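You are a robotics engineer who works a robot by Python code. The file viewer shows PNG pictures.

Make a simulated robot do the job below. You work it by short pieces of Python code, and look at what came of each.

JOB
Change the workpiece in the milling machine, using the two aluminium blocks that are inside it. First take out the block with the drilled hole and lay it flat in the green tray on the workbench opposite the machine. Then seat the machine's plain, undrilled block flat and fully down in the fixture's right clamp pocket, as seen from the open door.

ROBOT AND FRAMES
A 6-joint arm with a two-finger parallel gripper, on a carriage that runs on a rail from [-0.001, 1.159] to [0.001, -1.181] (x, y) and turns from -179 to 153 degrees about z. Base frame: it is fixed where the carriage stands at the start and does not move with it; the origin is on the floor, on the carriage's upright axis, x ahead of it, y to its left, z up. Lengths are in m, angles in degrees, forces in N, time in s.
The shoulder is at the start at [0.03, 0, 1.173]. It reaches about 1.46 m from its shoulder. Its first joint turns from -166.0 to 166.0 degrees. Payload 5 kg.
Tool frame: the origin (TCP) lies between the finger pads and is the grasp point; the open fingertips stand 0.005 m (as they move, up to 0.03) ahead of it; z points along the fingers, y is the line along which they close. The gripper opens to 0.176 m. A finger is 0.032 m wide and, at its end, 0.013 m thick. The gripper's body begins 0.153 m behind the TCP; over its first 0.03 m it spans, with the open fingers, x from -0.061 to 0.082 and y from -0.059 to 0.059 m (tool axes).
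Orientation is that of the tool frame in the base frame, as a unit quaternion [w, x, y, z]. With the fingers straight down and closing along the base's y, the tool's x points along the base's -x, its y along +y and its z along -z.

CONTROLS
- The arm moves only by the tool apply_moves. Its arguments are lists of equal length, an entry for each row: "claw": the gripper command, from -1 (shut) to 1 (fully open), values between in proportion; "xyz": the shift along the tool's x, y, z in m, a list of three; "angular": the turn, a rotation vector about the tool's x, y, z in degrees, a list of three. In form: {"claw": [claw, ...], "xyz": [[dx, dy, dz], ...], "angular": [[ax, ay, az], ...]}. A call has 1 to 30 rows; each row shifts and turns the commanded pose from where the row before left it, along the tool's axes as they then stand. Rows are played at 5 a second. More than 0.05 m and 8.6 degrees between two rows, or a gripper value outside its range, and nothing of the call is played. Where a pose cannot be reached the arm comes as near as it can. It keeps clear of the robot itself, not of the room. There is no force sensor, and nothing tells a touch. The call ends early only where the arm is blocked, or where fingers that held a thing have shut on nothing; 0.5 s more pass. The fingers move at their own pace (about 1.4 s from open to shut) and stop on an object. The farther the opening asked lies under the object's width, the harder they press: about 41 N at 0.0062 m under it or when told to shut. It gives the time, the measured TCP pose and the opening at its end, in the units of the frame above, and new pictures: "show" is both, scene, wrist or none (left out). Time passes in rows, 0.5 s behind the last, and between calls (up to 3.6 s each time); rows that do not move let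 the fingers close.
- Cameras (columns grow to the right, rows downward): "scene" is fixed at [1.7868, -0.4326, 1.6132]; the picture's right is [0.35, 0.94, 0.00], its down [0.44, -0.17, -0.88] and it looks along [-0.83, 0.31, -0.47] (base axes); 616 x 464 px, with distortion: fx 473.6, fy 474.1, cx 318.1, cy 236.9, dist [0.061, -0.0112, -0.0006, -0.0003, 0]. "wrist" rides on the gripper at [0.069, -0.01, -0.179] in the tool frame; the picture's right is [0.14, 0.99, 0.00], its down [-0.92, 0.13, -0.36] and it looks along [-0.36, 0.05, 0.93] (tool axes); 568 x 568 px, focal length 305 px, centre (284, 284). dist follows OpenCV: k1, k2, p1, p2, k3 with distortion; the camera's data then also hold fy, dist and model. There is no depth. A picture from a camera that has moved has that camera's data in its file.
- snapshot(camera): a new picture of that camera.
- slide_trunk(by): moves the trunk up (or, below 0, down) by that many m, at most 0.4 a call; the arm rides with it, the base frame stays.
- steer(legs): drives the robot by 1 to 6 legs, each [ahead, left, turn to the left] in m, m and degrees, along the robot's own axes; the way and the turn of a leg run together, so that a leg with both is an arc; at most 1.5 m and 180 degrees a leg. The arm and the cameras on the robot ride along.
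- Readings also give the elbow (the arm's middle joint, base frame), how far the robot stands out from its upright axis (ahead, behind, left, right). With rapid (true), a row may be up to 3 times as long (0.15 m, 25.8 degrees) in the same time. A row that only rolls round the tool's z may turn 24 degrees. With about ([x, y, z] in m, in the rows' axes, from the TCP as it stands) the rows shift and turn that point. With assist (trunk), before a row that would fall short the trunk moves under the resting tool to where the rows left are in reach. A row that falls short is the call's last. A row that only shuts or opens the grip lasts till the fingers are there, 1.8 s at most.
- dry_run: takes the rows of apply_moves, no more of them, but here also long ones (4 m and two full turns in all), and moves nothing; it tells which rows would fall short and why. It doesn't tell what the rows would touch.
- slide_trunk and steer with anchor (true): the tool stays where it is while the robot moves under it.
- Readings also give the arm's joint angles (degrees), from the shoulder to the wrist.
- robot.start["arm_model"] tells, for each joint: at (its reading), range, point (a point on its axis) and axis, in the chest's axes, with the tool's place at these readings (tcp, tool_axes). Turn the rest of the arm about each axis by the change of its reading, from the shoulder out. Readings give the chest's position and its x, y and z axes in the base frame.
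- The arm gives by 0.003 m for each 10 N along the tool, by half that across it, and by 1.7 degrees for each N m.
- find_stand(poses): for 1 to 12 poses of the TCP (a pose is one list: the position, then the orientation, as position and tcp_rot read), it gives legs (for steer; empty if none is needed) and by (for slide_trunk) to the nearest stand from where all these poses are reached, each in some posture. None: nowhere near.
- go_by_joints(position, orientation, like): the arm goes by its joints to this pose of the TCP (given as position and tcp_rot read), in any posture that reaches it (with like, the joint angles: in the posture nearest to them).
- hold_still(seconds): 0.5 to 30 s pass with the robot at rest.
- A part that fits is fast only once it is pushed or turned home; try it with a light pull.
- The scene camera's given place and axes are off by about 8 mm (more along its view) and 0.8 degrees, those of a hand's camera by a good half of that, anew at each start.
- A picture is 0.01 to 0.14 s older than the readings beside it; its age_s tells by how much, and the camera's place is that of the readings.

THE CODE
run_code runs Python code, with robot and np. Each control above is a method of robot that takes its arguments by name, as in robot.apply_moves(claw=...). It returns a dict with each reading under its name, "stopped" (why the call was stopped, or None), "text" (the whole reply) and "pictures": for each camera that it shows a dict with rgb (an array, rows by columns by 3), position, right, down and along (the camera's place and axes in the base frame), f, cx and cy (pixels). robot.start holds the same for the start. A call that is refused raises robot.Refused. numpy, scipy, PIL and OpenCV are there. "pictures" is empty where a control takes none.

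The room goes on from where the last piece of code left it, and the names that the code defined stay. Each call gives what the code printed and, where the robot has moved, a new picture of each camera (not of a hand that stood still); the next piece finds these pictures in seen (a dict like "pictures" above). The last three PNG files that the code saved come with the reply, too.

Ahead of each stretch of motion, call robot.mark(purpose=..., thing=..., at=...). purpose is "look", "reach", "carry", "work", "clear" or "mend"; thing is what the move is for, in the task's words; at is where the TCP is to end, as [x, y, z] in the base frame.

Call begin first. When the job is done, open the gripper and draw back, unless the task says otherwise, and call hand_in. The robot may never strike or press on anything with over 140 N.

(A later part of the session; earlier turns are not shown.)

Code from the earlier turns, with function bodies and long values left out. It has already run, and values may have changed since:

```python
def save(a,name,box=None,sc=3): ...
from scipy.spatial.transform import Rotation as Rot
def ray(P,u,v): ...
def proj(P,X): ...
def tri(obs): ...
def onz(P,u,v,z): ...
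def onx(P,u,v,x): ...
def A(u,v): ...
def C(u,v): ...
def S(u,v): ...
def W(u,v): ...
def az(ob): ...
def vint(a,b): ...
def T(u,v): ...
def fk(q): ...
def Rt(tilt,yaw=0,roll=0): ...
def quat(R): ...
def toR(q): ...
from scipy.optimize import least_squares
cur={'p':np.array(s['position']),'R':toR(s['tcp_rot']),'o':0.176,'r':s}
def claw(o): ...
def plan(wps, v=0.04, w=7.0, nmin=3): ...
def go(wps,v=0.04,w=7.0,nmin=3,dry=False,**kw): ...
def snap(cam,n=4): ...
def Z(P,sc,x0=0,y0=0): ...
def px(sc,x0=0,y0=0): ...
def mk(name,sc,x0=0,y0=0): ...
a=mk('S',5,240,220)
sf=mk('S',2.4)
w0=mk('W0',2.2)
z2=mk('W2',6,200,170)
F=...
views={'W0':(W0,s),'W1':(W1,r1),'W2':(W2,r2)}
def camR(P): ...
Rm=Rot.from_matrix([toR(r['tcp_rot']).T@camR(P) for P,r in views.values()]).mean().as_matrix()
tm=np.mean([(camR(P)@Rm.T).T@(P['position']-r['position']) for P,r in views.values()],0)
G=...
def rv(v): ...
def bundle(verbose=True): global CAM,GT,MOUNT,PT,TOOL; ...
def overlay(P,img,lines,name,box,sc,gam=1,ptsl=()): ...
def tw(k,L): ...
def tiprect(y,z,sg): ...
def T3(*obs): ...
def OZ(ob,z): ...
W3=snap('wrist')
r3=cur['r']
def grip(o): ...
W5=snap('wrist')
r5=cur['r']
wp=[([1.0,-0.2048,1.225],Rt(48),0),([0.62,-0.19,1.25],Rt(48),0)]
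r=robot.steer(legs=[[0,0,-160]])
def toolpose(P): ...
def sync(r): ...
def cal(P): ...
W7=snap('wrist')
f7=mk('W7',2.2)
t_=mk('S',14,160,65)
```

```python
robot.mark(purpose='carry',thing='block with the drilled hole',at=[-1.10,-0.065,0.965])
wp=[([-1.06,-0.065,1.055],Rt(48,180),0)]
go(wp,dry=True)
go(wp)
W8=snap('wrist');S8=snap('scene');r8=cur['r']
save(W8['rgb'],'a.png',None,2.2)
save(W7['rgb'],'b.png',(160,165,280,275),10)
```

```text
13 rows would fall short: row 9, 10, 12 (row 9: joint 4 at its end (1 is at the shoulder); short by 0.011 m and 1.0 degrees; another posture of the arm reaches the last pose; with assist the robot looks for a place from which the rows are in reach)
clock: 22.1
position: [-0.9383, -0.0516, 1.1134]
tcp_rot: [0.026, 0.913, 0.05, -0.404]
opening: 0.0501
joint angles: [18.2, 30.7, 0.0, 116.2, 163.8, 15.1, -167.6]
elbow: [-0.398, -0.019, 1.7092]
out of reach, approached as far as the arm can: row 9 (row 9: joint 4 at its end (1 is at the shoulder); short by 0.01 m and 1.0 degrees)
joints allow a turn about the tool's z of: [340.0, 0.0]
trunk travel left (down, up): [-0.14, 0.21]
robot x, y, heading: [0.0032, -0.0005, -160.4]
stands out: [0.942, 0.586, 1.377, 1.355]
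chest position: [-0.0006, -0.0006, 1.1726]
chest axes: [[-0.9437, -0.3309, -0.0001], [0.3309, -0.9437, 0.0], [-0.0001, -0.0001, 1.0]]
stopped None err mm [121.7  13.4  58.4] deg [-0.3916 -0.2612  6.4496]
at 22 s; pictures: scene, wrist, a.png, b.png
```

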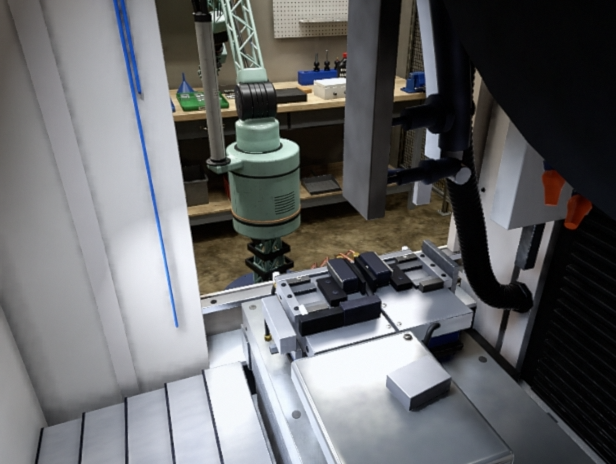

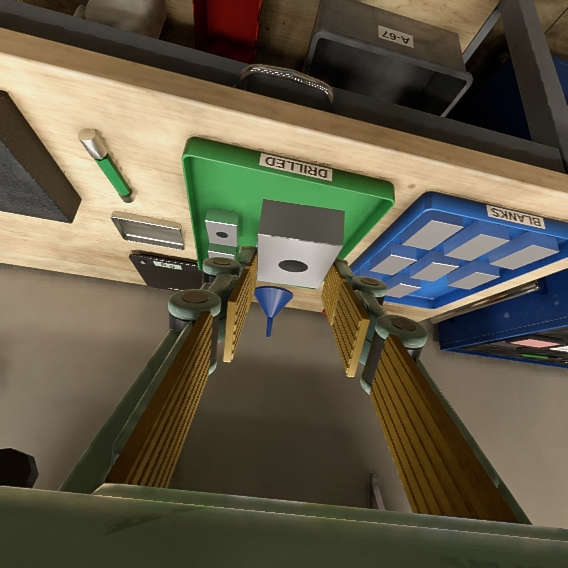

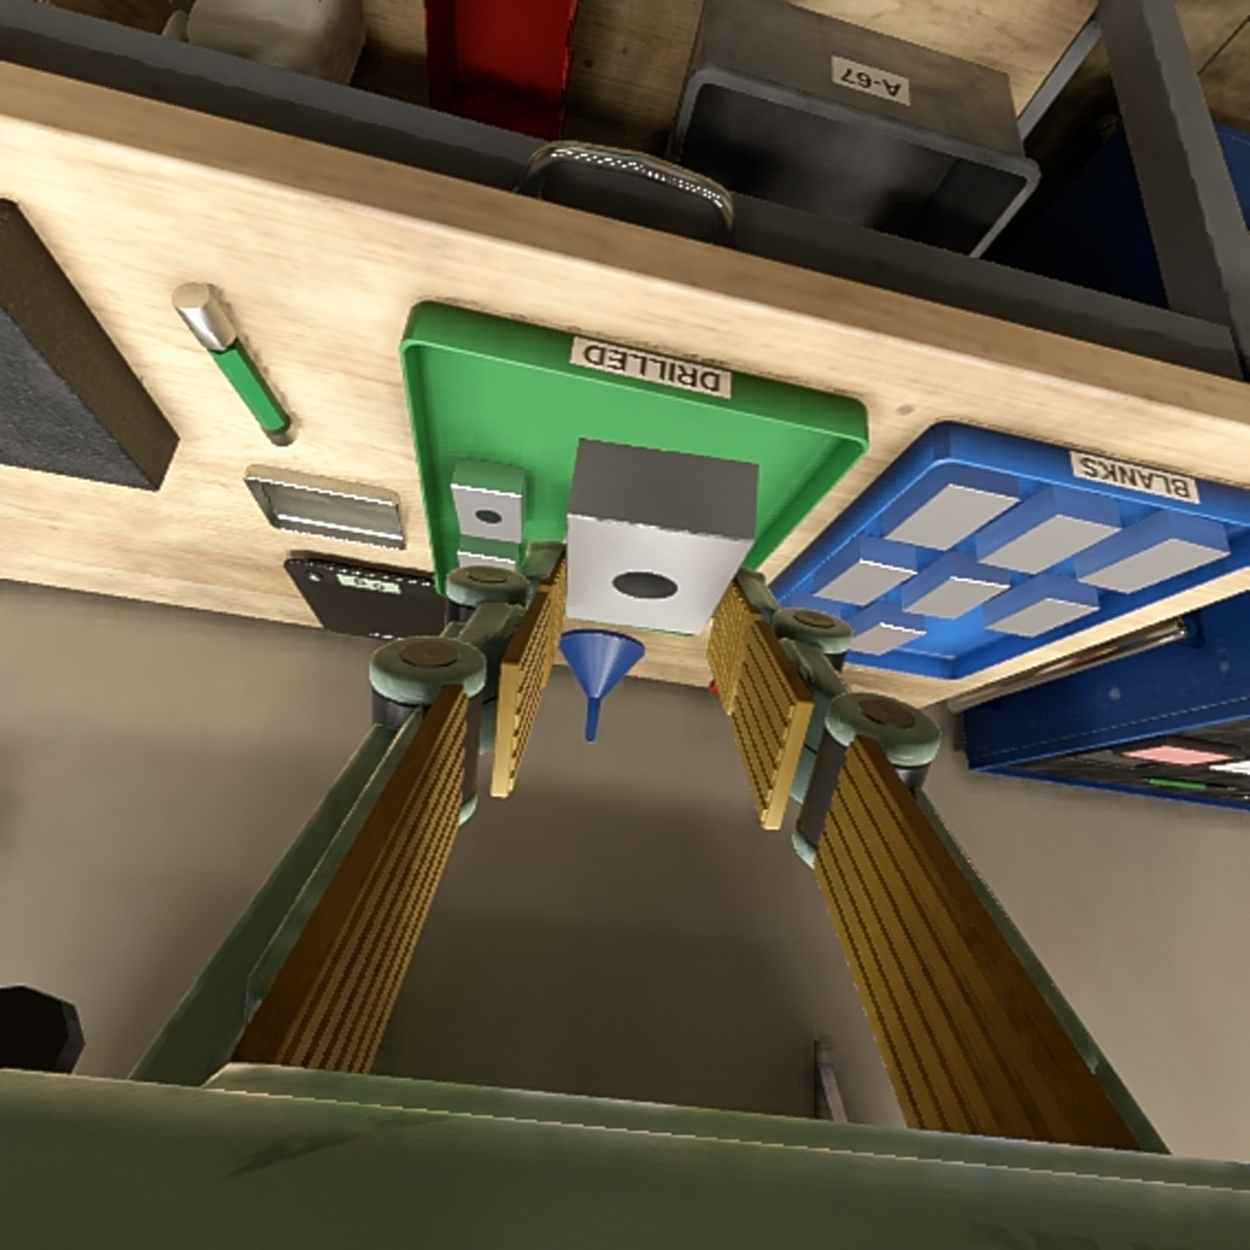

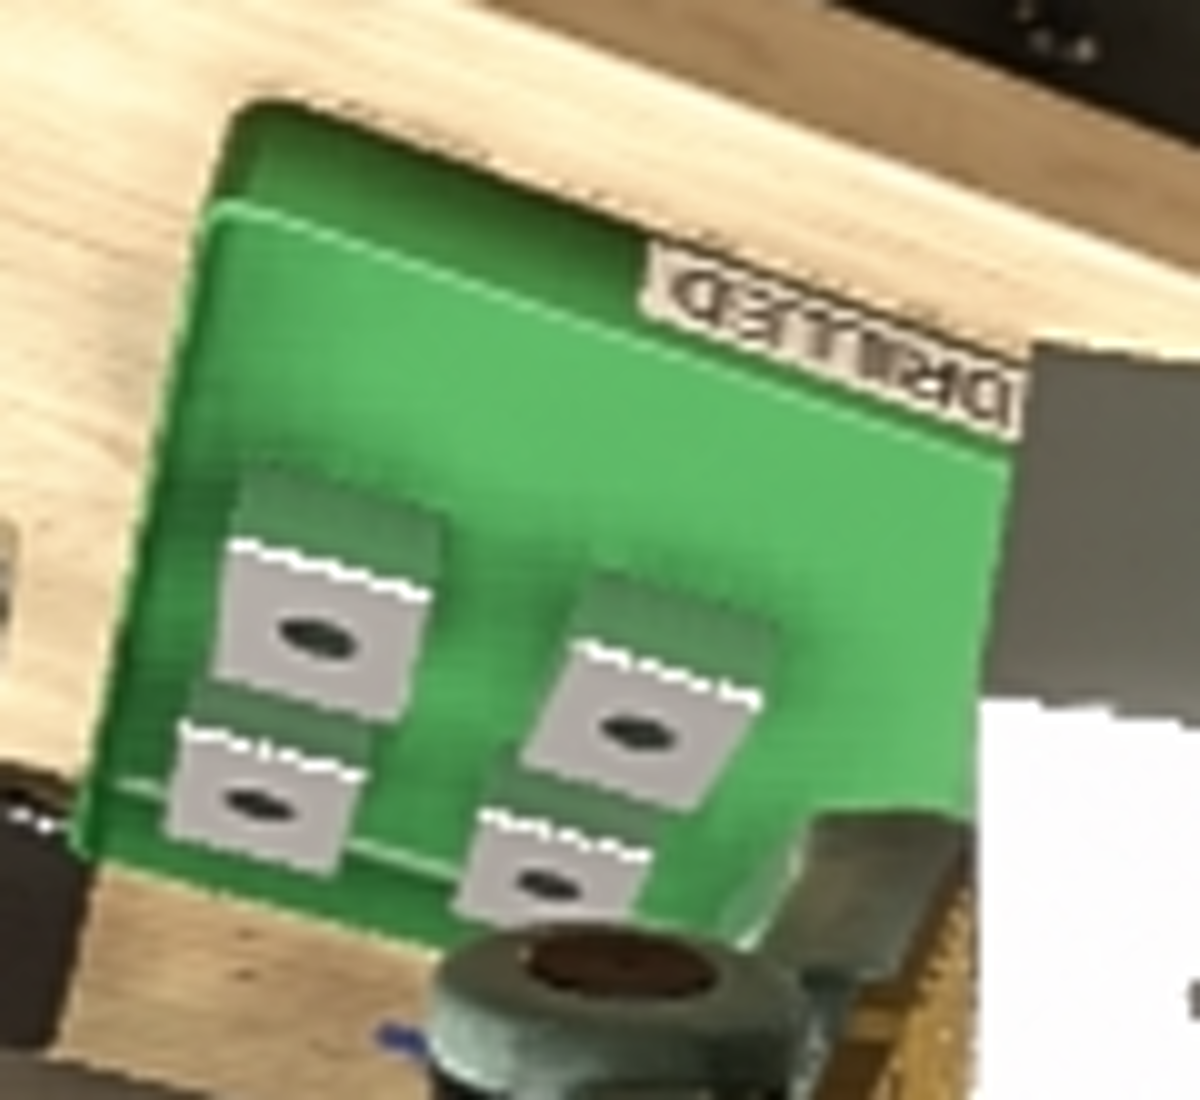

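```python
sync(r8)
CAM['W8']=cal(W8);f8=mk('W8',2.2);z7=mk('W7',10,160,165)
print('hole',T3(z7(317,638),f8(488,516)))
print('blk top near',T3(z7(229,541),f8(452,484)),T3(z7(430,597),f8(522,497)))
print('blk bottom',T3(z7(245,463),f8(458,457)),T3(z7(441,515),f8(526,468)))
print('label',T3(z7(648,239),f8(573,335)),T3(z7(638,311),f8(570,364)))
print('plate',T3(f7(205,424),f8(180,438)),T3(f7(191,458),f8(158,490)),T3(f7(174,297),f8(17,203)))
print('rim',T3(z7(218,206),f8(405,342)))
print('rim2',OZ(f8(866,443),0.945))
# block in hand
def blockpts(h=0.025):
    return np.array([[-.0375,-.025,0],[-.0375,.025,0],[.0375,.025,0],[.0375,-.025,0],[-.0375,-.025,-h],[-.0375,.025,-h],[.0375,.025,-h],[.0375,-.025,-h],[0,0,0]])
CAM['W5']=cal(W5);z5=mk('W5',6,200,130);CAM['W3']=cal(W3);z3=mk('W3',6,200,190)
s5=mk('S',8,250,210)
ob={0:[z5(347,626)],1:[z5(859,694),s5(505,266)],2:[z5(708,948),s5(632,422)],3:[s5(410,478)],4:[z5(380,416)],5:[z5(870,484)],8:[z5(560,816),s5(458,366)],7:[s5(410,577)],6:[s5(630,527)]}
def fitblock(ob,x0,freeh=False):
    def res(x):
        X=blockpts(x[6] if freeh else .025)@rv(x[3:6]).T+x[:3]
        return np.r_[np.ravel([proj(CAM[n],X[i])[0]-(u,v) for i,L in ob.items() for n,u,v in L]),(x[6]-.025)*1]
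    so=least_squares(res,np.r_[x0,.025],x_scale=.001);print('top centre',so.x[:3],'ypr',Rot.from_rotvec(so.x[3:6]).as_euler('ZYX',degrees=True),'h',so.x[6],'rms',np.sqrt(np.mean(so.fun**2)));return so.x
x=fitblock(ob,[1.13,-.2,1.18,0,0,0],True);print(x[:3]-toolpose(W5)[0])
def ik(p,R,q0,chest=None,CR=None):
    r=cur['r'];chest=np.array(r['chest position']) if chest is None else np.array(chest);CR=np.array(r['chest axes']).T if CR is None else CR
    pl=CR.T@(np.array(p)-chest);Rl=CR.T@R;idx=[0,1,3,4,5,6]
    def res(x):
        q=np.zeros(7);q[idx]=x;pp,RR,_=fk(q);return np.r_[(pp-pl)*1000,Rot.from_matrix(RR@Rl.T).as_rotvec(degrees=True)*5,(x-np.array(q0)[idx])*1e-3]
    so=least_squares(res,np.array(q0,float)[idx]);q=np.zeros(7);q[idx]=so.x;return q,np.linalg.norm(so.fun[:6])
def joints(poses,q=None,**kw):
    q=cur['r']['joint angles'] if q is None else q
    for p,R in poses:
        q,e=ik(p,R,q,**kw);print(np.round(p,3),q.round(0),round(e,1))
    return q
_=joints(go([([-1.09,-0.055,1.02],Rt(48,188),0),([-1.1,-0.055,0.975],Rt(48,188),0)],dry=True))
```

```text
sync [-0.9383 -0.0514  1.1144] [-173.9644  -47.6778    0.5181]
hole (array([-1.2254,  0.0225,  0.9336]), [0.0002, 0.0002])
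blk top near (array([-1.1928,  0.0492,  0.9314]), [0.0005, 0.0005]) (array([-1.2029, -0.0011,  0.9246]), [0.0002, 0.0002])
blk bottom (array([-1.1965,  0.05  ,  0.9063]), [0.0009, 0.0009]) (array([-1.2056,  0.0003,  0.8981]), [0.001, 0.001])
label (array([-1.0468, -0.0174,  0.9104]), [0.0005, 0.0005]) (array([-1.0516, -0.0187,  0.9258]), [0.0001, 0.0001])
plate (array([-1.2456,  0.2599,  0.9062]), [0.0003, 0.0003]) (array([-1.2445,  0.26  ,  0.9521]), [0.0005, 0.0005]) (array([-1.0525,  0.2622,  0.9035]), [0.0001, 0.0001])
rim (array([-1.0546,  0.0681,  0.9333]), [0.0003, 0.0003])
rim2 [-1.0388 -0.1868  0.945 ]
top centre [ 1.1291 -0.2058  1.1809] ypr [ 0.6545  0.0184 -0.0628] h 0.023968977056836212 rms 0.573095745785527
[ 0.0052  0.0004 -0.0159]
8 rows every row is in reach
[-0.952 -0.052  1.112] [  18.   32.    0.  114.  162.   14. -166.] 0.0
[-0.984 -0.053  1.105] [  18.   34.    0.  110.  160.   13. -164.] 0.0
[-1.024 -0.054  1.088] [  18.   38.    0.  105.  156.   12. -160.] 0.0
[-1.056 -0.054  1.066] [  18.   41.    0.  102.  154.   11. -158.] 0.0
[-1.079 -0.055  1.04 ] [  19.   44.    0.   99.  153.   12. -158.] 0.0
[-1.093 -0.055  1.012] [  19.   47.    0.   97.  154.   12. -159.] 0.0
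[-1.099 -0.055  0.986] [  19.   49.    0.   96.  157.   14. -162.] 0.0
[-1.1   -0.055  0.975] [  19.   49.    0.   96.  158.   14. -163.] 0.0
at 22 s; pictures: scene, wrist
```

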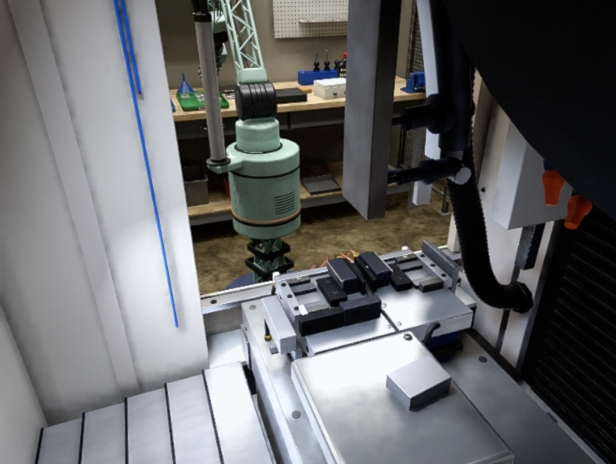

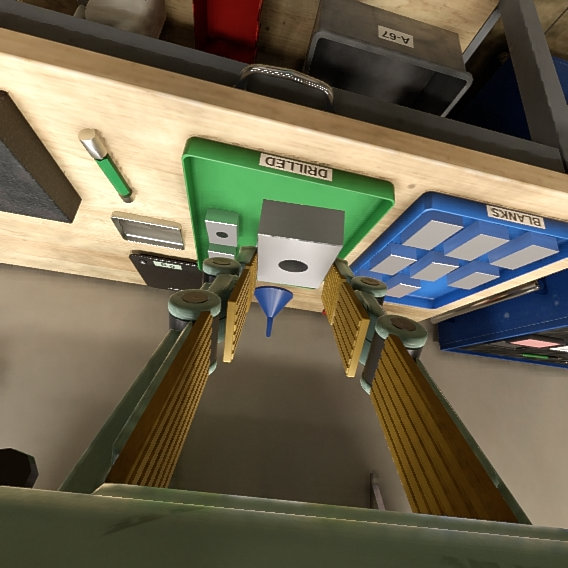

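```python
def go2(wps,v=0.04,w=7.0,nmin=3,**kw):
    rows,poses,o=plan(wps,v,w,nmin);t=robot.dry_run(**rows)['text']
    if not t.startswith('every row is in reach'): raise RuntimeError(t)
    return go(wps,v,w,nmin,**kw)
go2([([-1.085,-0.055,1.035],Rt(48,188),0),([-1.114,-0.055,0.975],Rt(48,188),0)],v=0.035)
W9=snap('wrist');r9=cur['r']
save(W9['rgb'],'a.png',None,2.2)
```

```text
clock: 24.1
position: [-1.1159, -0.0562, 0.9734]
tcp_rot: [0.029, 0.912, 0.06, -0.404]
opening: 0.0501
joint angles: [18.5, 50.4, 0.0, 93.7, 156.3, 12.9, -161.3]
elbow: [-0.5576, -0.018, 1.5527]
joints allow a turn about the tool's z of: [330.0, -10.0]
trunk travel left (down, up): [-0.14, 0.21]
robot x, y, heading: [0.0032, -0.0005, -160.4]
stands out: [1.11, 0.586, 1.377, 1.355]
chest position: [-0.0008, -0.0005, 1.1725]
chest axes: [[-0.9437, -0.3309, -0.0003], [0.3309, -0.9437, 0.0001], [-0.0003, 0.0, 1.0]]
stopped None err mm [-1.9 -1.2 -1.6] deg [-0.2239 -0.2307 -0.3593]
at 24 s; pictures: scene, wrist, a.png
```

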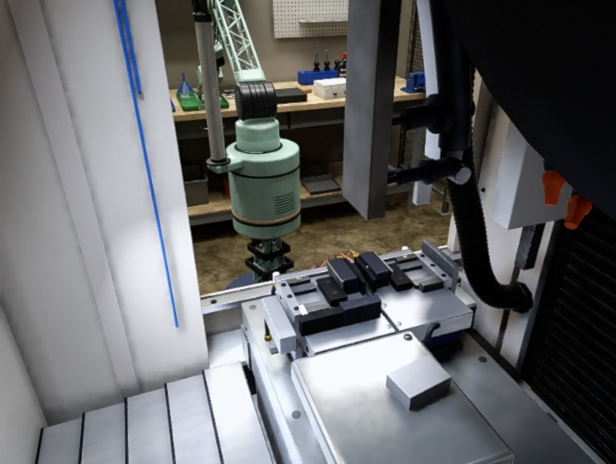

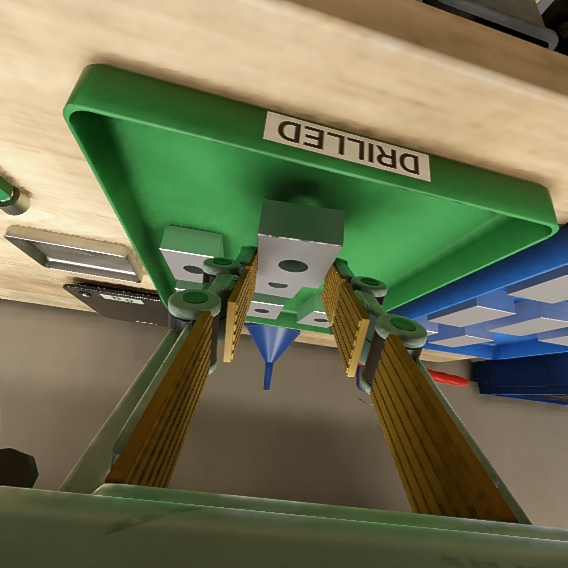

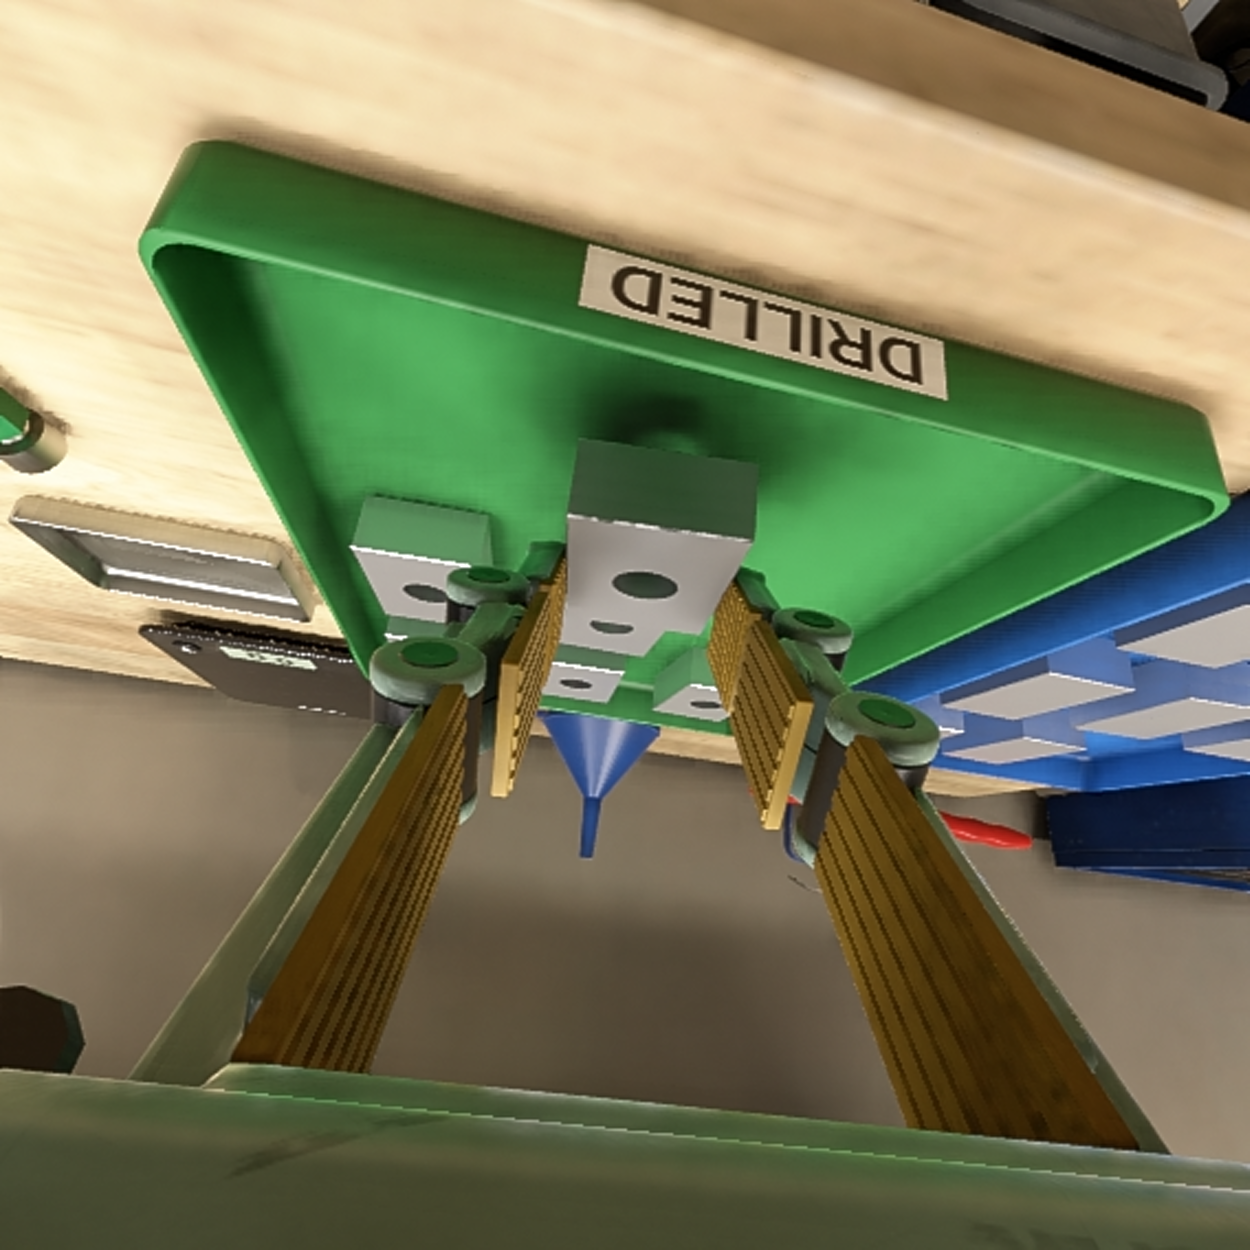

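```python
CAM['W9']=cal(W9);f9=mk('W9',2.2)
print('hole',T3(z7(317,638),f8(488,516),f9(427,593)),T3(z7(637,733),f9(611,627)),T3(z7(548,885),f9(575,684)))
print('top',T3(z7(229,541),f8(452,484),f9(350,545)),'bottom',T3(z7(245,463),f8(458,457),f9(368,495)),T3(f8(526,468),f9(490,513)))
print('label',T3(f8(573,335),f9(588,244)),T3(f8(570,364),f9(578,305)),T3(f8(732,372),f9(943,341)),T3(f8(731,399),f9(948,401)))
print(toolpose(W9)[0])
```

```text
hole (array([-1.2307,  0.0221,  0.931 ]), [0.0002, 0.0009, 0.001]) (array([-1.2193, -0.0628,  0.9366]), [0.0008, 0.0008]) (array([-1.3352, -0.0635,  0.9341]), [0.0008, 0.0008])
top (array([-1.1921,  0.0492,  0.9318]), [0.0005, 0.0005, 0.0]) bottom (array([-1.2006,  0.0502,  0.9038]), [0.001, 0.001, 0.0003]) (array([-1.1987, -0.0008,  0.9017]), [0.0005, 0.0005])
label (array([-1.049 , -0.0188,  0.9081]), [0.001, 0.001]) (array([-1.0389, -0.0192,  0.937 ]), [0.0005, 0.0005]) (array([-1.0444, -0.1088,  0.9127]), [0.0004, 0.0004]) (array([-1.0449, -0.1092,  0.9308]), [0.0002, 0.0002])
[-1.1153 -0.0557  0.9741]
at 24 s; pictures: none, as the robot has not moved
```

```python
robot.mark(purpose='carry',thing='block with the drilled hole',at=[-1.113,-0.056,0.947])
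go2([([-1.112,-0.055,0.9475],Rt(48,188),0)],v=0.01)
W10=snap('wrist');r10=cur['r']
print(toolpose(W10)[0])
save(np.hstack([W9['rgb'][150:330,200:390],W10['rgb'][150:330,200:390]]),'a.png',None,4)
```

```text
clock: 25.2
position: [-1.1144, -0.0557, 0.9496]
tcp_rot: [0.028, 0.911, 0.061, -0.407]
opening: 0.0501
joint angles: [18.5, 52.1, 0.0, 94.0, 160.0, 14.8, -165.2]
elbow: [-0.5683, -0.017, 1.5355]
joints allow a turn about the tool's z of: [330.0, -10.0]
trunk travel left (down, up): [-0.14, 0.21]
robot x, y, heading: [0.0032, -0.0005, -160.4]
stands out: [1.109, 0.586, 1.377, 1.355]
chest position: [-0.0003, -0.0005, 1.1726]
chest axes: [[-0.9436, -0.331, 0.0002], [0.331, -0.9436, -0.0001], [0.0002, 0.0, 1.0]]
stopped None err mm [-2.4 -0.7  2.1] deg [-0.098   0.1397 -0.3037]
[-1.1146 -0.0552  0.9501]
at 25 s; pictures: scene, wrist, a.png
```

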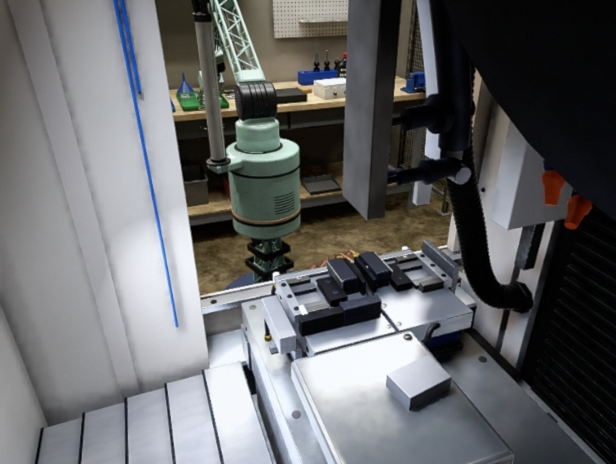

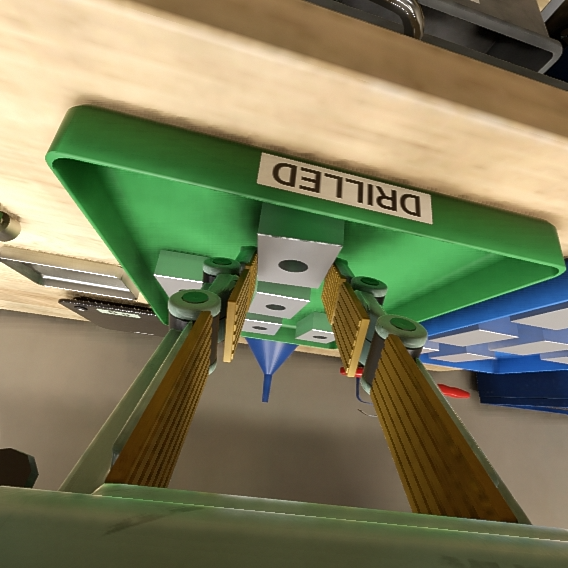

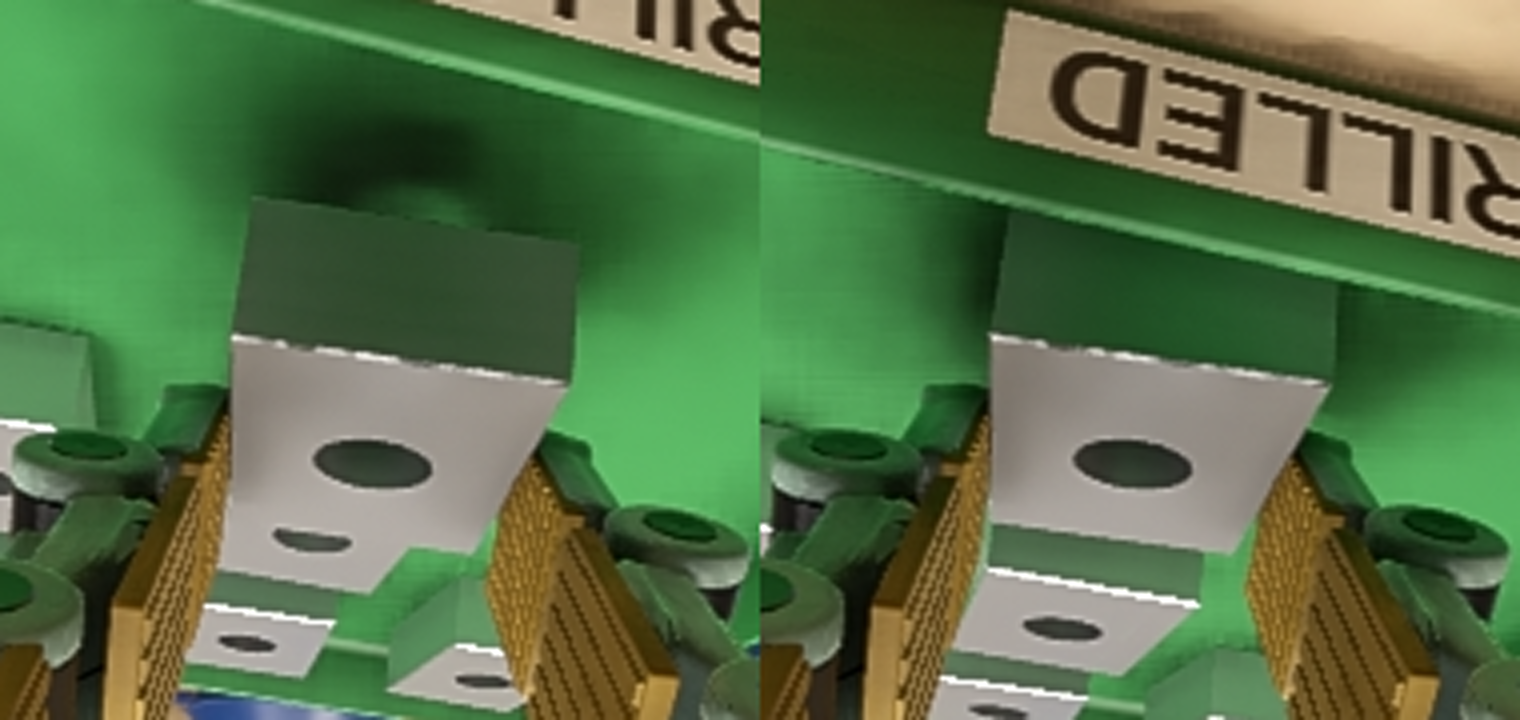

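```python
robot.mark(purpose='clear',thing='block with the drilled hole',at=[-0.65,-0.06,1.24])
grip(0.068)
wp=[([-1.095,-0.055,0.99],Rt(48,188),0.08),([-0.95,-0.056,1.11],Rt(48,194),0.10),([-0.655,-0.06,1.24],Rt(50,203),0.10)]
_=joints(go(wp,dry=True))
go2(wp)
W11=snap('wrist');S11=snap('scene');r11=cur['r']
save(W11['rgb'],'a.png',(130,150,380,310),5)
```

```text
opening 0.0682 [-1.1128, -0.0553, 0.9471] None
15 rows every row is in reach
[-1.108 -0.055  0.959] [  19.   51.    0.   95.  158.   15. -164.] 0.0
[-1.097 -0.055  0.986] [  19.   49.    0.   96.  157.   14. -162.] 0.0
[-1.073 -0.055  1.019] [  19.   45.    0.  100.  152.   14. -158.] 0.0
[-1.041 -0.055  1.049] [  19.   41.    0.  104.  147.   15. -155.] 0.0
[-1.005 -0.056  1.075] [  20.   37.    0.  108.  144.   16. -153.] 0.0
[-0.967 -0.056  1.099] [  20.   34.    0.  112.  141.   17. -152.] 0.0
[-0.931 -0.056  1.121] [  21.   30.    0.  116.  138.   18. -150.] 0.0
[-0.894 -0.057  1.142] [  21.   27.    0.  120.  136.   19. -149.] 0.0
[-0.857 -0.057  1.162] [  22.   23.    0.  124.  133.   20. -148.] 0.0
[-0.818 -0.057  1.181] [  23.   19.    0.  128.  130.   21. -146.] 0.0
[-0.778 -0.058  1.199] [  23.   16.    0.  131.  127.   22. -145.] 0.0
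[-0.738 -0.059  1.214] [  24.   12.    0.  135.  123.   23. -143.] 0.0
[-0.696 -0.059  1.228] [  25.    8.    0.  138.  119.   24. -141.] 0.0
[-0.667 -0.06   1.237] [  26.    5.    0.  141.  117.   25. -139.] 0.0
[-0.655 -0.06   1.24 ] [  27.    4.    0.  142.  115.   25. -138.] 0.0
clock: 29.9
position: [-0.6571, -0.0607, 1.2381]
tcp_rot: [0.086, 0.887, 0.178, -0.418]
opening: 0.1003
joint angles: [26.5, 4.6, 0.0, 141.7, 117.6, 25.8, -140.2]
elbow: [-0.1245, 0.0033, 1.8186]
joints allow a turn about the tool's z of: [310.0, -30.0]
trunk travel left (down, up): [-0.14, 0.21]
robot x, y, heading: [0.0033, -0.0005, -160.4]
stands out: [0.674, 0.586, 1.377, 1.355]
chest position: [-0.0005, -0.0006, 1.1725]
chest axes: [[-0.9437, -0.3309, -0.0001], [0.3309, -0.9437, 0.0], [-0.0001, -0.0001, 1.0]]
stopped None err mm [-2.1 -0.7 -1.9] deg [-0.3957  0.3841 -0.2051]
at 30 s; pictures: scene, wrist, a.png
```

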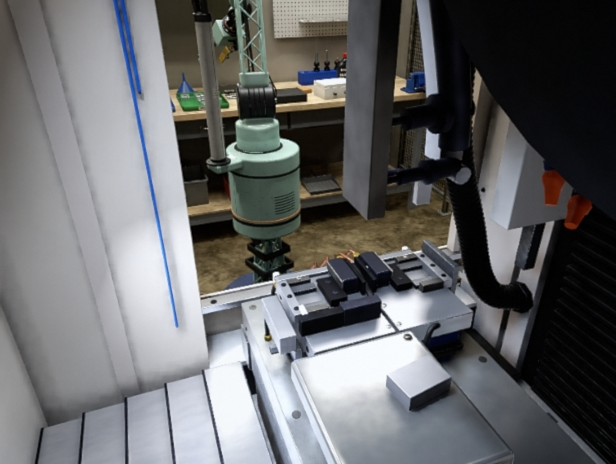

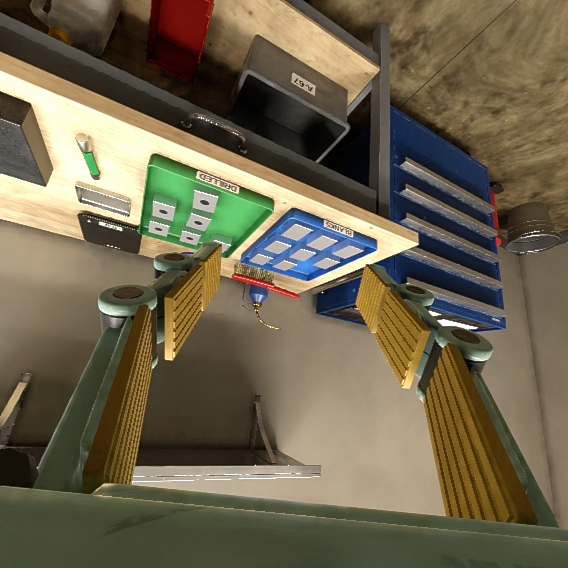

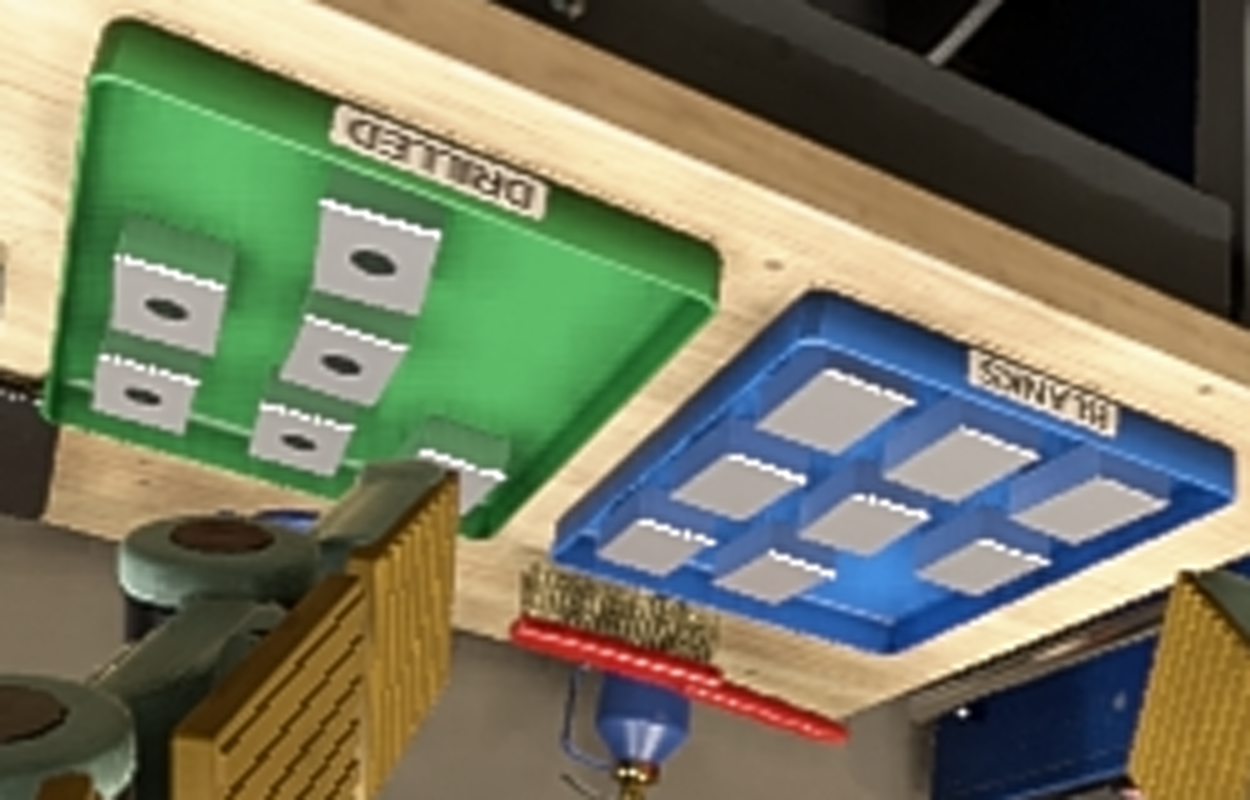

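```python
views['W3']=(W3,r3);views['W5']=(W5,r5)
f3=mk('W3',1);f5=mk('W5',1)
F['hole'].append(z3(555,456));F['b1']+=[z3(252,102),z5(333,73)];F['b2']+=[z3(265,290),z5(333,297)];F['b3']+=[z5(332,465)]
F['j1']+=[z3(991,314),z5(979,299)];F['c1'].append(z3(342,268));F['c2'].append(z3(857,333));F['c3'].append(z3(704,593))
def blob(P,u,v,rad):
    g=P['rgb'].astype(float).mean(2)
    for it in range(3):
        yy,xx=np.mgrid[int(v)-rad-2:int(v)+rad+3,int(u)-rad-2:int(u)+rad+3];G_=g[yy,xx];d=np.hypot(xx-u,yy-v)
        bg=np.median(G_[(d>rad-.5)&(d<rad+1.5)]);w=np.clip((bg*.85-G_)/(bg*.45),0,1)*(d<rad);u,v=(w*xx).sum()/w.sum(),(w*yy).sum()/w.sum()
    return u,v
for k,L in {'h1':[('W3',337.5,85,12),('W5',338.5,27,10)],'h2':[('W5',336.5,54,10)],'p1':[('W3',374,184,12),('W5',371,121,11)]}.items():
    for n,u,v,rad in L:
        uv=blob(views[n][0],u,v,rad);print(k,n,uv);F[k].append((n,)+uv)
p3=px(6,200,190);s3_=px(8,250,210);p5=px(6,200,130)
G['cap2_63']=[('W','W3',1,-1)+p3(58,417),('W','W3',1,1)+p3(1092,557),('S','W3',-1,-1)+s3_(239,456),('S','W3',-1,1)+s3_(664,372)]
G['cap2_50']=[('W','W5',1,-1)+p5(133,788),('W','W5',1,1)+p5(1021,906),('S','W5',-1,-1)+s3_(253,208),('S','W5',-1,1)+s3_(626,143)]
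G['tip_63']=[('W','W3',1,1)+p3(829,417),('W','W3',-1,1)+p3(779,657),('W','W3',1,-1)+p3(298,341),('S','W3',1,1)+s3_(610,612)]
for k in ('q1','q3','q4'): F.pop(k)
bundle()
# plain block: local x = long axis (about +y), local y = about -x
ob={1:[a(735,775),z2(551,794),z3(579,849),z5(595,993)],2:[a(945,677)],3:[a(1057,787),z2(787,872)],0:[a(853,892),z2(562,848),z3(590,893),z5(603,1053)],5:[a(731,830),z2(558,719),z3(590,752)],4:[a(850,951)]}
xb=fitblock(ob,[1.39,-.13,1.12,0,0,np.radians(99)],True)
save((255*(S11['rgb']/255)**2.0).astype(np.uint8),'a.png',(375,345,465,420),13)
```

```text
h1 W3 (np.float64(337.1093649013542), np.float64(84.08788839471606))
h1 W5 (np.float64(338.9189012470661), np.float64(25.378006903844465))
h2 W5 (np.float64(336.791154007424), np.float64(52.68269233242699))
p1 W3 (np.float64(374.1733445966892), np.float64(184.1414145328291))
p1 W5 (np.float64(370.75878895306784), np.float64(124.45348043560202))
rms px 0.3782537915387996 [('p1', 'W1', array([ 0.7, -0.5])), ('p1', 'W5', array([-0.1, -1.4])), ('c1', 'W0', array([0.6, 1.2])), ('c2', 'S', array([-0.8,  0.2])), ('c3', 'W1', array([-0.7, -0.6])), ('c4', 'W1', array([-0.1, -0.9])), ('j2', 'W0', array([ 0.8, -0.4])), ('cap1_72', 'W', array([-0.2, -0.9])), ('cap1_72', 'W', array([-0.4,  0.8]))]
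scene [ 0.0134 -0.0038 -0.0027] [-0.2396 -0.6097 -0.0913] wrist [ 0.0028 -0.0043 -0.0061] [ 0.2946 -0.2457 -0.0612]
W0 [ 0.0001  0.0001 -0.    ] [-0.0337  0.0384  0.0267]
W1 [ 0.     -0.0004  0.0003] [-0.0195 -0.0413 -0.029 ]
W2 [-0.0002 -0.0005  0.    ] [-0.0079 -0.0109 -0.0872]
W3 [ 0.0008 -0.      0.0004] [ 0.0403 -0.0217  0.0151]
W5 [-0.0008  0.001  -0.0008] [0.011  0.0054 0.0169]
hole [ 1.134  -0.2058  1.1241]
b1 [ 1.0962 -0.2418  1.1081]
b2 [ 1.1343 -0.2418  1.1079]
b3 [ 1.1723 -0.2419  1.1078]
L1 [1.097  0.0536 1.108 ]
L2 [1.1347 0.0539 1.108 ]
L3 [1.1725 0.0539 1.1082]
p1 [ 1.0863 -0.1665  1.0864]
p2 [ 1.0817 -0.0202  1.0896]
h1 [ 1.0453 -0.2001  1.0653]
h2 [ 1.0462 -0.2     1.0871]
h3 [1.0461 0.012  1.0641]
h4 [1.046  0.0118 1.087 ]
c1 [ 1.0976 -0.2307  1.1239]
c2 [ 1.098  -0.1807  1.1229]
c3 [ 1.1727 -0.1808  1.1237]
c4 [ 1.1731 -0.2304  1.1234]
j1 [ 1.1158 -0.1613  1.1083]
j2 [ 1.152  -0.1615  1.108 ]
t1 [ 0.9713 -0.2789  0.9771]
t2 [ 0.971  -0.2209  0.9754]
t3 [0.9686 0.0265 0.9775]
t4 [0.9679 0.0858 0.981 ]
s1 [ 0.8262 -0.3453  0.9094]
s2 [0.8272 0.0195 0.9069]
cap1_72 [ 0.0173  0.0552 -0.0721]
cap2_72 [ 0.0171  0.0545 -0.0214]
cap2_176 [ 0.017   0.1062 -0.046 ]
tip_72 [0.0157 0.0365 0.0227]
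cap2_63 [ 0.0173  0.0497 -0.0211]
cap2_50 [ 0.0176  0.0425 -0.0217]
tip_63 [0.0157 0.0317 0.0228]
top centre [ 1.3909 -0.1322  1.1183] ypr [99.1414 -1.283  -1.2251] h 0.022326309724955716 rms 0.698716649593749
at 30 s; pictures: a.png
```

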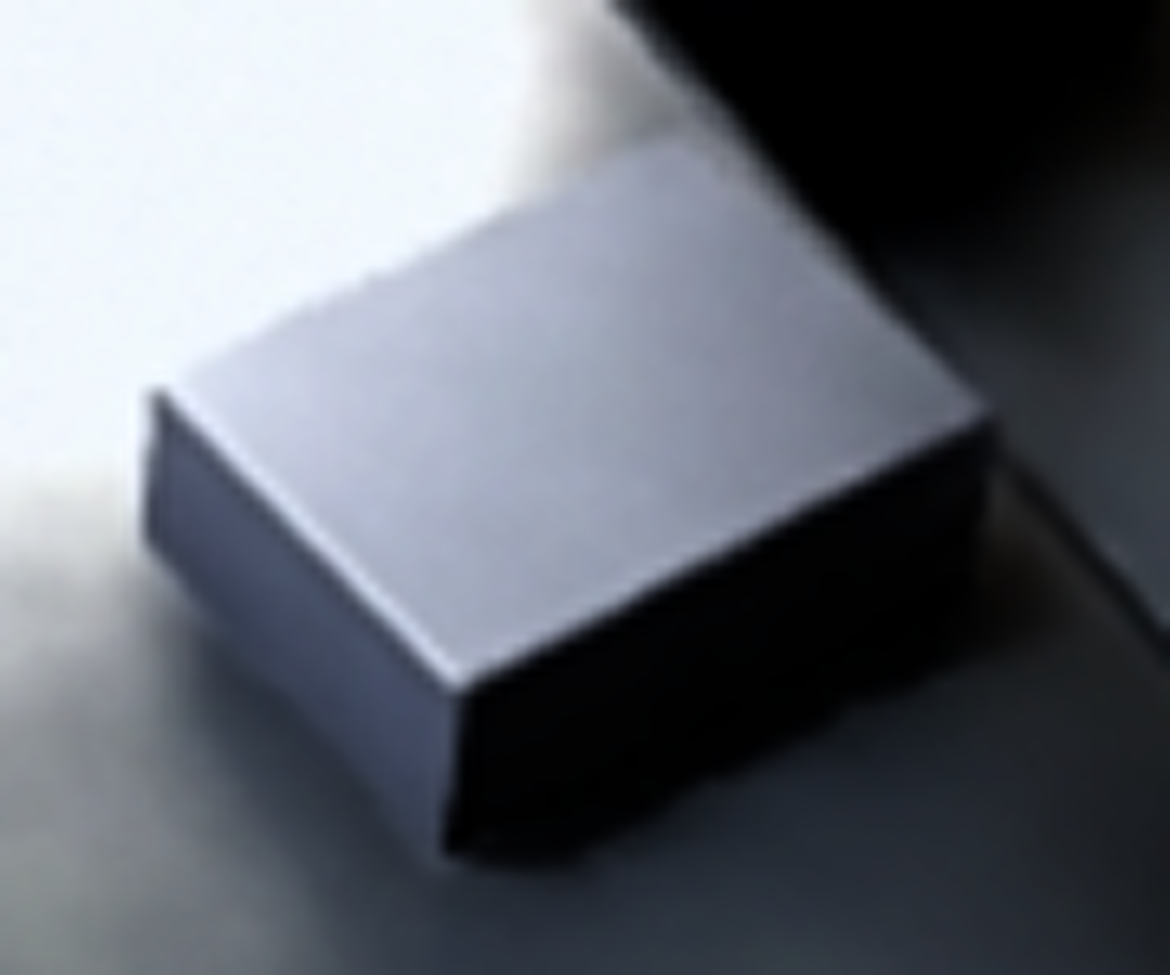

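```python
F['p1']=[o for o in F['p1'] if o[0]!='W5']
bundle(False);print(PT['hole'])
def bp(L,Wd,h): return blockpts(h)*[L/.075,Wd/.05,1]
def fitdims(ob,x0):
    def res(x):
        X=bp(*x[4:])@rv([0,0,x[3]]).T+x[:3]
        return np.ravel([proj(CAM[n],X[i])[0]-(u,v) for i,L in ob.items() for n,u,v in L])
    so=least_squares(res,np.r_[x0,.075,.05,.025],x_scale=.001);print(so.x[:3],np.degrees(so.x[3]),so.x[4:],np.sqrt(np.mean(so.fun**2)));return so.x
q_=mk('S',13,375,345)
obp={1:[q_(150,388),z2(551,794),z3(579,849),z5(595,993)],2:[q_(690,125)],3:[q_(997,412),z2(787,872)],0:[q_(463,692),z2(562,848),z3(590,893),z5(603,1053)],5:[q_(142,543),z2(558,719),z3(590,752)],4:[q_(442,858)]}
xp=fitdims(obp,[1.39,-.13,1.12,1.73])
obd={0:[z5(347,626)],1:[z5(859,694),s5(505,266)],2:[z5(708,948),s5(632,422)],3:[s5(410,478)],4:[z5(380,416)],5:[z5(870,484)],8:[z5(560,816),s5(458,366)],7:[s5(410,577)],6:[s5(630,527)]}
xd=fitdims(obd,[1.13,-.2,1.18,0])
print('stop bolt base',T3(z2(538,104),z3(607,104),z5(646,60)),'socket',T3(z2(535,112),z3(604,122),z5(645,74)))
print('stop corner',T3(z2(667,147),z3(791,163),z5(812,122)),T3(z2(684,85),z3(830,78),z5(838,24)))
print('rail',T3(z2(352,420),z3(333,468)),'jaw',T3(z2(741,181),z3(901,205),z5(895,172),s5(535,562)),T3(s5(650,728),z2(668,408)))
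print('parallel',T3(z5(812,203),s5(532,622)),T3(z5(745,399),s5(602,716)))
print('pin',T3(z2(326,440),z3(310,503),s5(405,775)))
def tcp_for(top,tilt,yaw,depth=0.0105,off=0.0):
    R=Rt(tilt,yaw);return np.array(top)+[off*np.cos(np.radians(yaw)),off*np.sin(np.radians(yaw)),-depth]-R@[0.0157,0,0.0227],R
for cy in (0,-0.05,-0.1):
  for cz in (1.27,1.33):
    for t in (48,50,52):
        out=[]
        for top,yaw,q0 in (([1.391,-.132,1.118],9,[5,70,0,30,5,40,0]),([1.135,-.205,1.124],-90,[0,70,0,30,-50,90,80]),([1.135,-.205,1.164],-90,[0,70,0,30,-50,90,80])):
            q,e=ik(*tcp_for(top,t,yaw),q0,chest=[0,cy,cz],CR=np.eye(3));out.append((q.round(0)[[0,1,3,4,5,6]].tolist(),round(float(e),1)))
        print(cy,cz,t,out)
```

```text
rms px 0.33405006879267146 [('c1', 'W0', array([0.6, 1.2])), ('c2', 'S', array([-0.8,  0.2])), ('c3', 'W1', array([-0.7, -0.7])), ('c4', 'W1', array([-0.1, -0.9])), ('j2', 'W0', array([ 0.8, -0.5])), ('cap1_72', 'W', array([-0.2, -0.9])), ('cap1_72', 'W', array([-0.5,  0.8]))]
scene [ 0.0141 -0.0039 -0.0027] [-0.2494 -0.6068 -0.0879] wrist [ 0.0029 -0.0043 -0.0061] [ 0.3038 -0.2427 -0.0568]
W0 [ 0.0001  0.0001 -0.    ] [-0.037   0.0343  0.0291]
W1 [ 0.0001 -0.0004  0.0003] [-0.0271 -0.0431 -0.0209]
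W2 [-0.0002 -0.0005 -0.0001] [-0.0237 -0.0197 -0.0852]
W3 [0.0007 0.     0.0004] [ 0.033  -0.0155  0.0232]
W5 [-0.0008  0.0009 -0.0006] [ 0.0447  0.0127 -0.0046]
[ 1.1342 -0.2058  1.1238]
[ 1.3907 -0.1327  1.1179] 99.73352512257456 [0.0735 0.0499 0.0241] 0.6684780164559
[ 1.1279 -0.2051  1.1799] 0.3621551901298241 [0.0745 0.0495 0.0241] 0.40692054996762467
stop bolt base (array([ 1.0882, -0.2078,  1.1076]), [0.0002, 0.0001, 0.0001]) socket (array([ 1.0881, -0.2079,  1.1096]), [0.0005, 0.0003, 0.0003])
stop corner (array([ 1.0929, -0.1886,  1.1079]), [0.0001, 0.0004, 0.0004]) (array([ 1.0803, -0.1886,  1.107 ]), [0.0001, 0.0, 0.0001])
rail (array([ 1.192 , -0.2339,  1.1047]), [0.0003, 0.0003]) jaw (array([ 1.1008, -0.1766,  1.1055]), [0.0004, 0.0008, 0.0001, 0.0011]) (array([ 1.1704, -0.1758,  1.1048]), [0.0005, 0.0005])
parallel (array([ 1.1148, -0.1834,  1.0985]), [0.0001, 0.0001]) (array([ 1.155 , -0.1824,  1.0985]), [0.0008, 0.0008])
pin (array([ 1.1808, -0.2366,  1.1153]), [0.0005, 0.0007, 0.0002])
0 1.27 48 [([9.0, 82.0, 9.0, 19.0, 44.0, -26.0], 2.4), ([-3.0, 74.0, 28.0, -48.0, 84.0, 100.0], 0.0), ([-3.0, 73.0, 25.0, -48.0, 87.0, 97.0], 0.0)]
0 1.27 50 [([9.0, 77.0, 21.0, 24.0, 36.0, -32.0], 0.0), ([-3.0, 74.0, 28.0, -50.0, 85.0, 101.0], 0.0), ([-3.0, 73.0, 25.0, -50.0, 87.0, 98.0], 0.0)]
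0 1.27 52 [([9.0, 75.0, 28.0, 29.0, 30.0, -37.0], 0.0), ([-3.0, 74.0, 28.0, -52.0, 85.0, 102.0], 0.0), ([-3.0, 73.0, 26.0, -52.0, 87.0, 99.0], 0.0)]
0 1.33 48 [([9.0, 85.0, 9.0, 20.0, 41.0, -28.0], 0.1), ([-3.0, 76.0, 30.0, -49.0, 82.0, 103.0], 0.0), ([-3.0, 74.0, 29.0, -48.0, 83.0, 101.0], 0.0)]
0 1.33 50 [([9.0, 79.0, 23.0, 27.0, 32.0, -35.0], 0.0), ([-3.0, 76.0, 30.0, -51.0, 82.0, 104.0], 0.0), ([-3.0, 75.0, 29.0, -50.0, 84.0, 102.0], 0.0)]
0 1.33 52 [([9.0, 77.0, 29.0, 33.0, 27.0, -41.0], 0.0), ([-3.0, 77.0, 29.0, -52.0, 83.0, 105.0], 0.0), ([-3.0, 75.0, 29.0, -52.0, 84.0, 103.0], 0.0)]
-0.05 1.27 48 [([6.0, 78.0, 18.0, 18.0, 38.0, -25.0], 0.0), ([-5.0, 75.0, 25.0, -48.0, 87.0, 101.0], 0.0), ([-5.0, 74.0, 22.0, -48.0, 90.0, 98.0], 0.0)]
-0.05 1.27 50 [([6.0, 75.0, 27.0, 23.0, 32.0, -30.0], 0.0), ([-6.0, 75.0, 25.0, -50.0, 88.0, 101.0], 0.0), ([-6.0, 74.0, 22.0, -50.0, 90.0, 98.0], 0.0)]
-0.05 1.27 52 [([6.0, 73.0, 32.0, 28.0, 27.0, -35.0], 0.0), ([-6.0, 76.0, 25.0, -52.0, 88.0, 102.0], 0.0), ([-6.0, 75.0, 22.0, -52.0, 90.0, 99.0], 0.0)]
-0.05 1.33 48 [([6.0, 79.0, 22.0, 21.0, 33.0, -28.0], 0.0), ([-5.0, 77.0, 28.0, -48.0, 84.0, 104.0], 0.0), ([-5.0, 75.0, 26.0, -48.0, 86.0, 102.0], 0.0)]
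-0.05 1.33 50 [([6.0, 77.0, 28.0, 26.0, 28.0, -33.0], 0.0), ([-6.0, 77.0, 27.0, -50.0, 85.0, 105.0], 0.0), ([-6.0, 76.0, 26.0, -50.0, 87.0, 103.0], 0.0)]
-0.05 1.33 52 [([6.0, 76.0, 33.0, 32.0, 24.0, -39.0], 0.0), ([-6.0, 78.0, 27.0, -52.0, 86.0, 105.0], 0.0), ([-6.0, 76.0, 26.0, -52.0, 87.0, 103.0], 0.0)]
-0.1 1.27 48 [([4.0, 76.0, 23.0, 17.0, 35.0, -22.0], 0.0), ([-8.0, 77.0, 20.0, -47.0, 91.0, 100.0], 0.0), ([-8.0, 77.0, 14.0, -48.0, 95.0, 96.0], 0.0)]
-0.1 1.27 50 [([4.0, 74.0, 29.0, 20.0, 29.0, -26.0], 0.0), ([-8.0, 77.0, 20.0, -49.0, 92.0, 101.0], 0.0), ([-8.0, 78.0, 13.0, -50.0, 95.0, 96.0], 0.0)]
-0.1 1.27 52 [([4.0, 72.0, 34.0, 25.0, 25.0, -31.0], 0.0), ([-9.0, 78.0, 19.0, -51.0, 92.0, 101.0], 0.0), ([-9.0, 79.0, 13.0, -52.0, 96.0, 96.0], 0.0)]
-0.1 1.33 48 [([4.0, 78.0, 26.0, 19.0, 31.0, -25.0], 0.0), ([-8.0, 78.0, 23.0, -47.0, 88.0, 104.0], 0.0), ([-8.0, 77.0, 22.0, -47.0, 90.0, 102.0], 0.0)]
-0.1 1.33 50 [([4.0, 76.0, 31.0, 23.0, 25.0, -29.0], 0.0), ([-8.0, 79.0, 23.0, -49.0, 88.0, 104.0], 0.0), ([-8.0, 78.0, 21.0, -49.0, 90.0, 102.0], 0.0)]
-0.1 1.33 52 [([4.0, 75.0, 35.0, 29.0, 21.0, -35.0], 0.0), ([-9.0, 80.0, 22.0, -51.0, 89.0, 105.0], 0.0), ([-9.0, 79.0, 20.0, -51.0, 91.0, 102.0], 0.0)]
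at 30 s; pictures: none, as the robot has not moved
```

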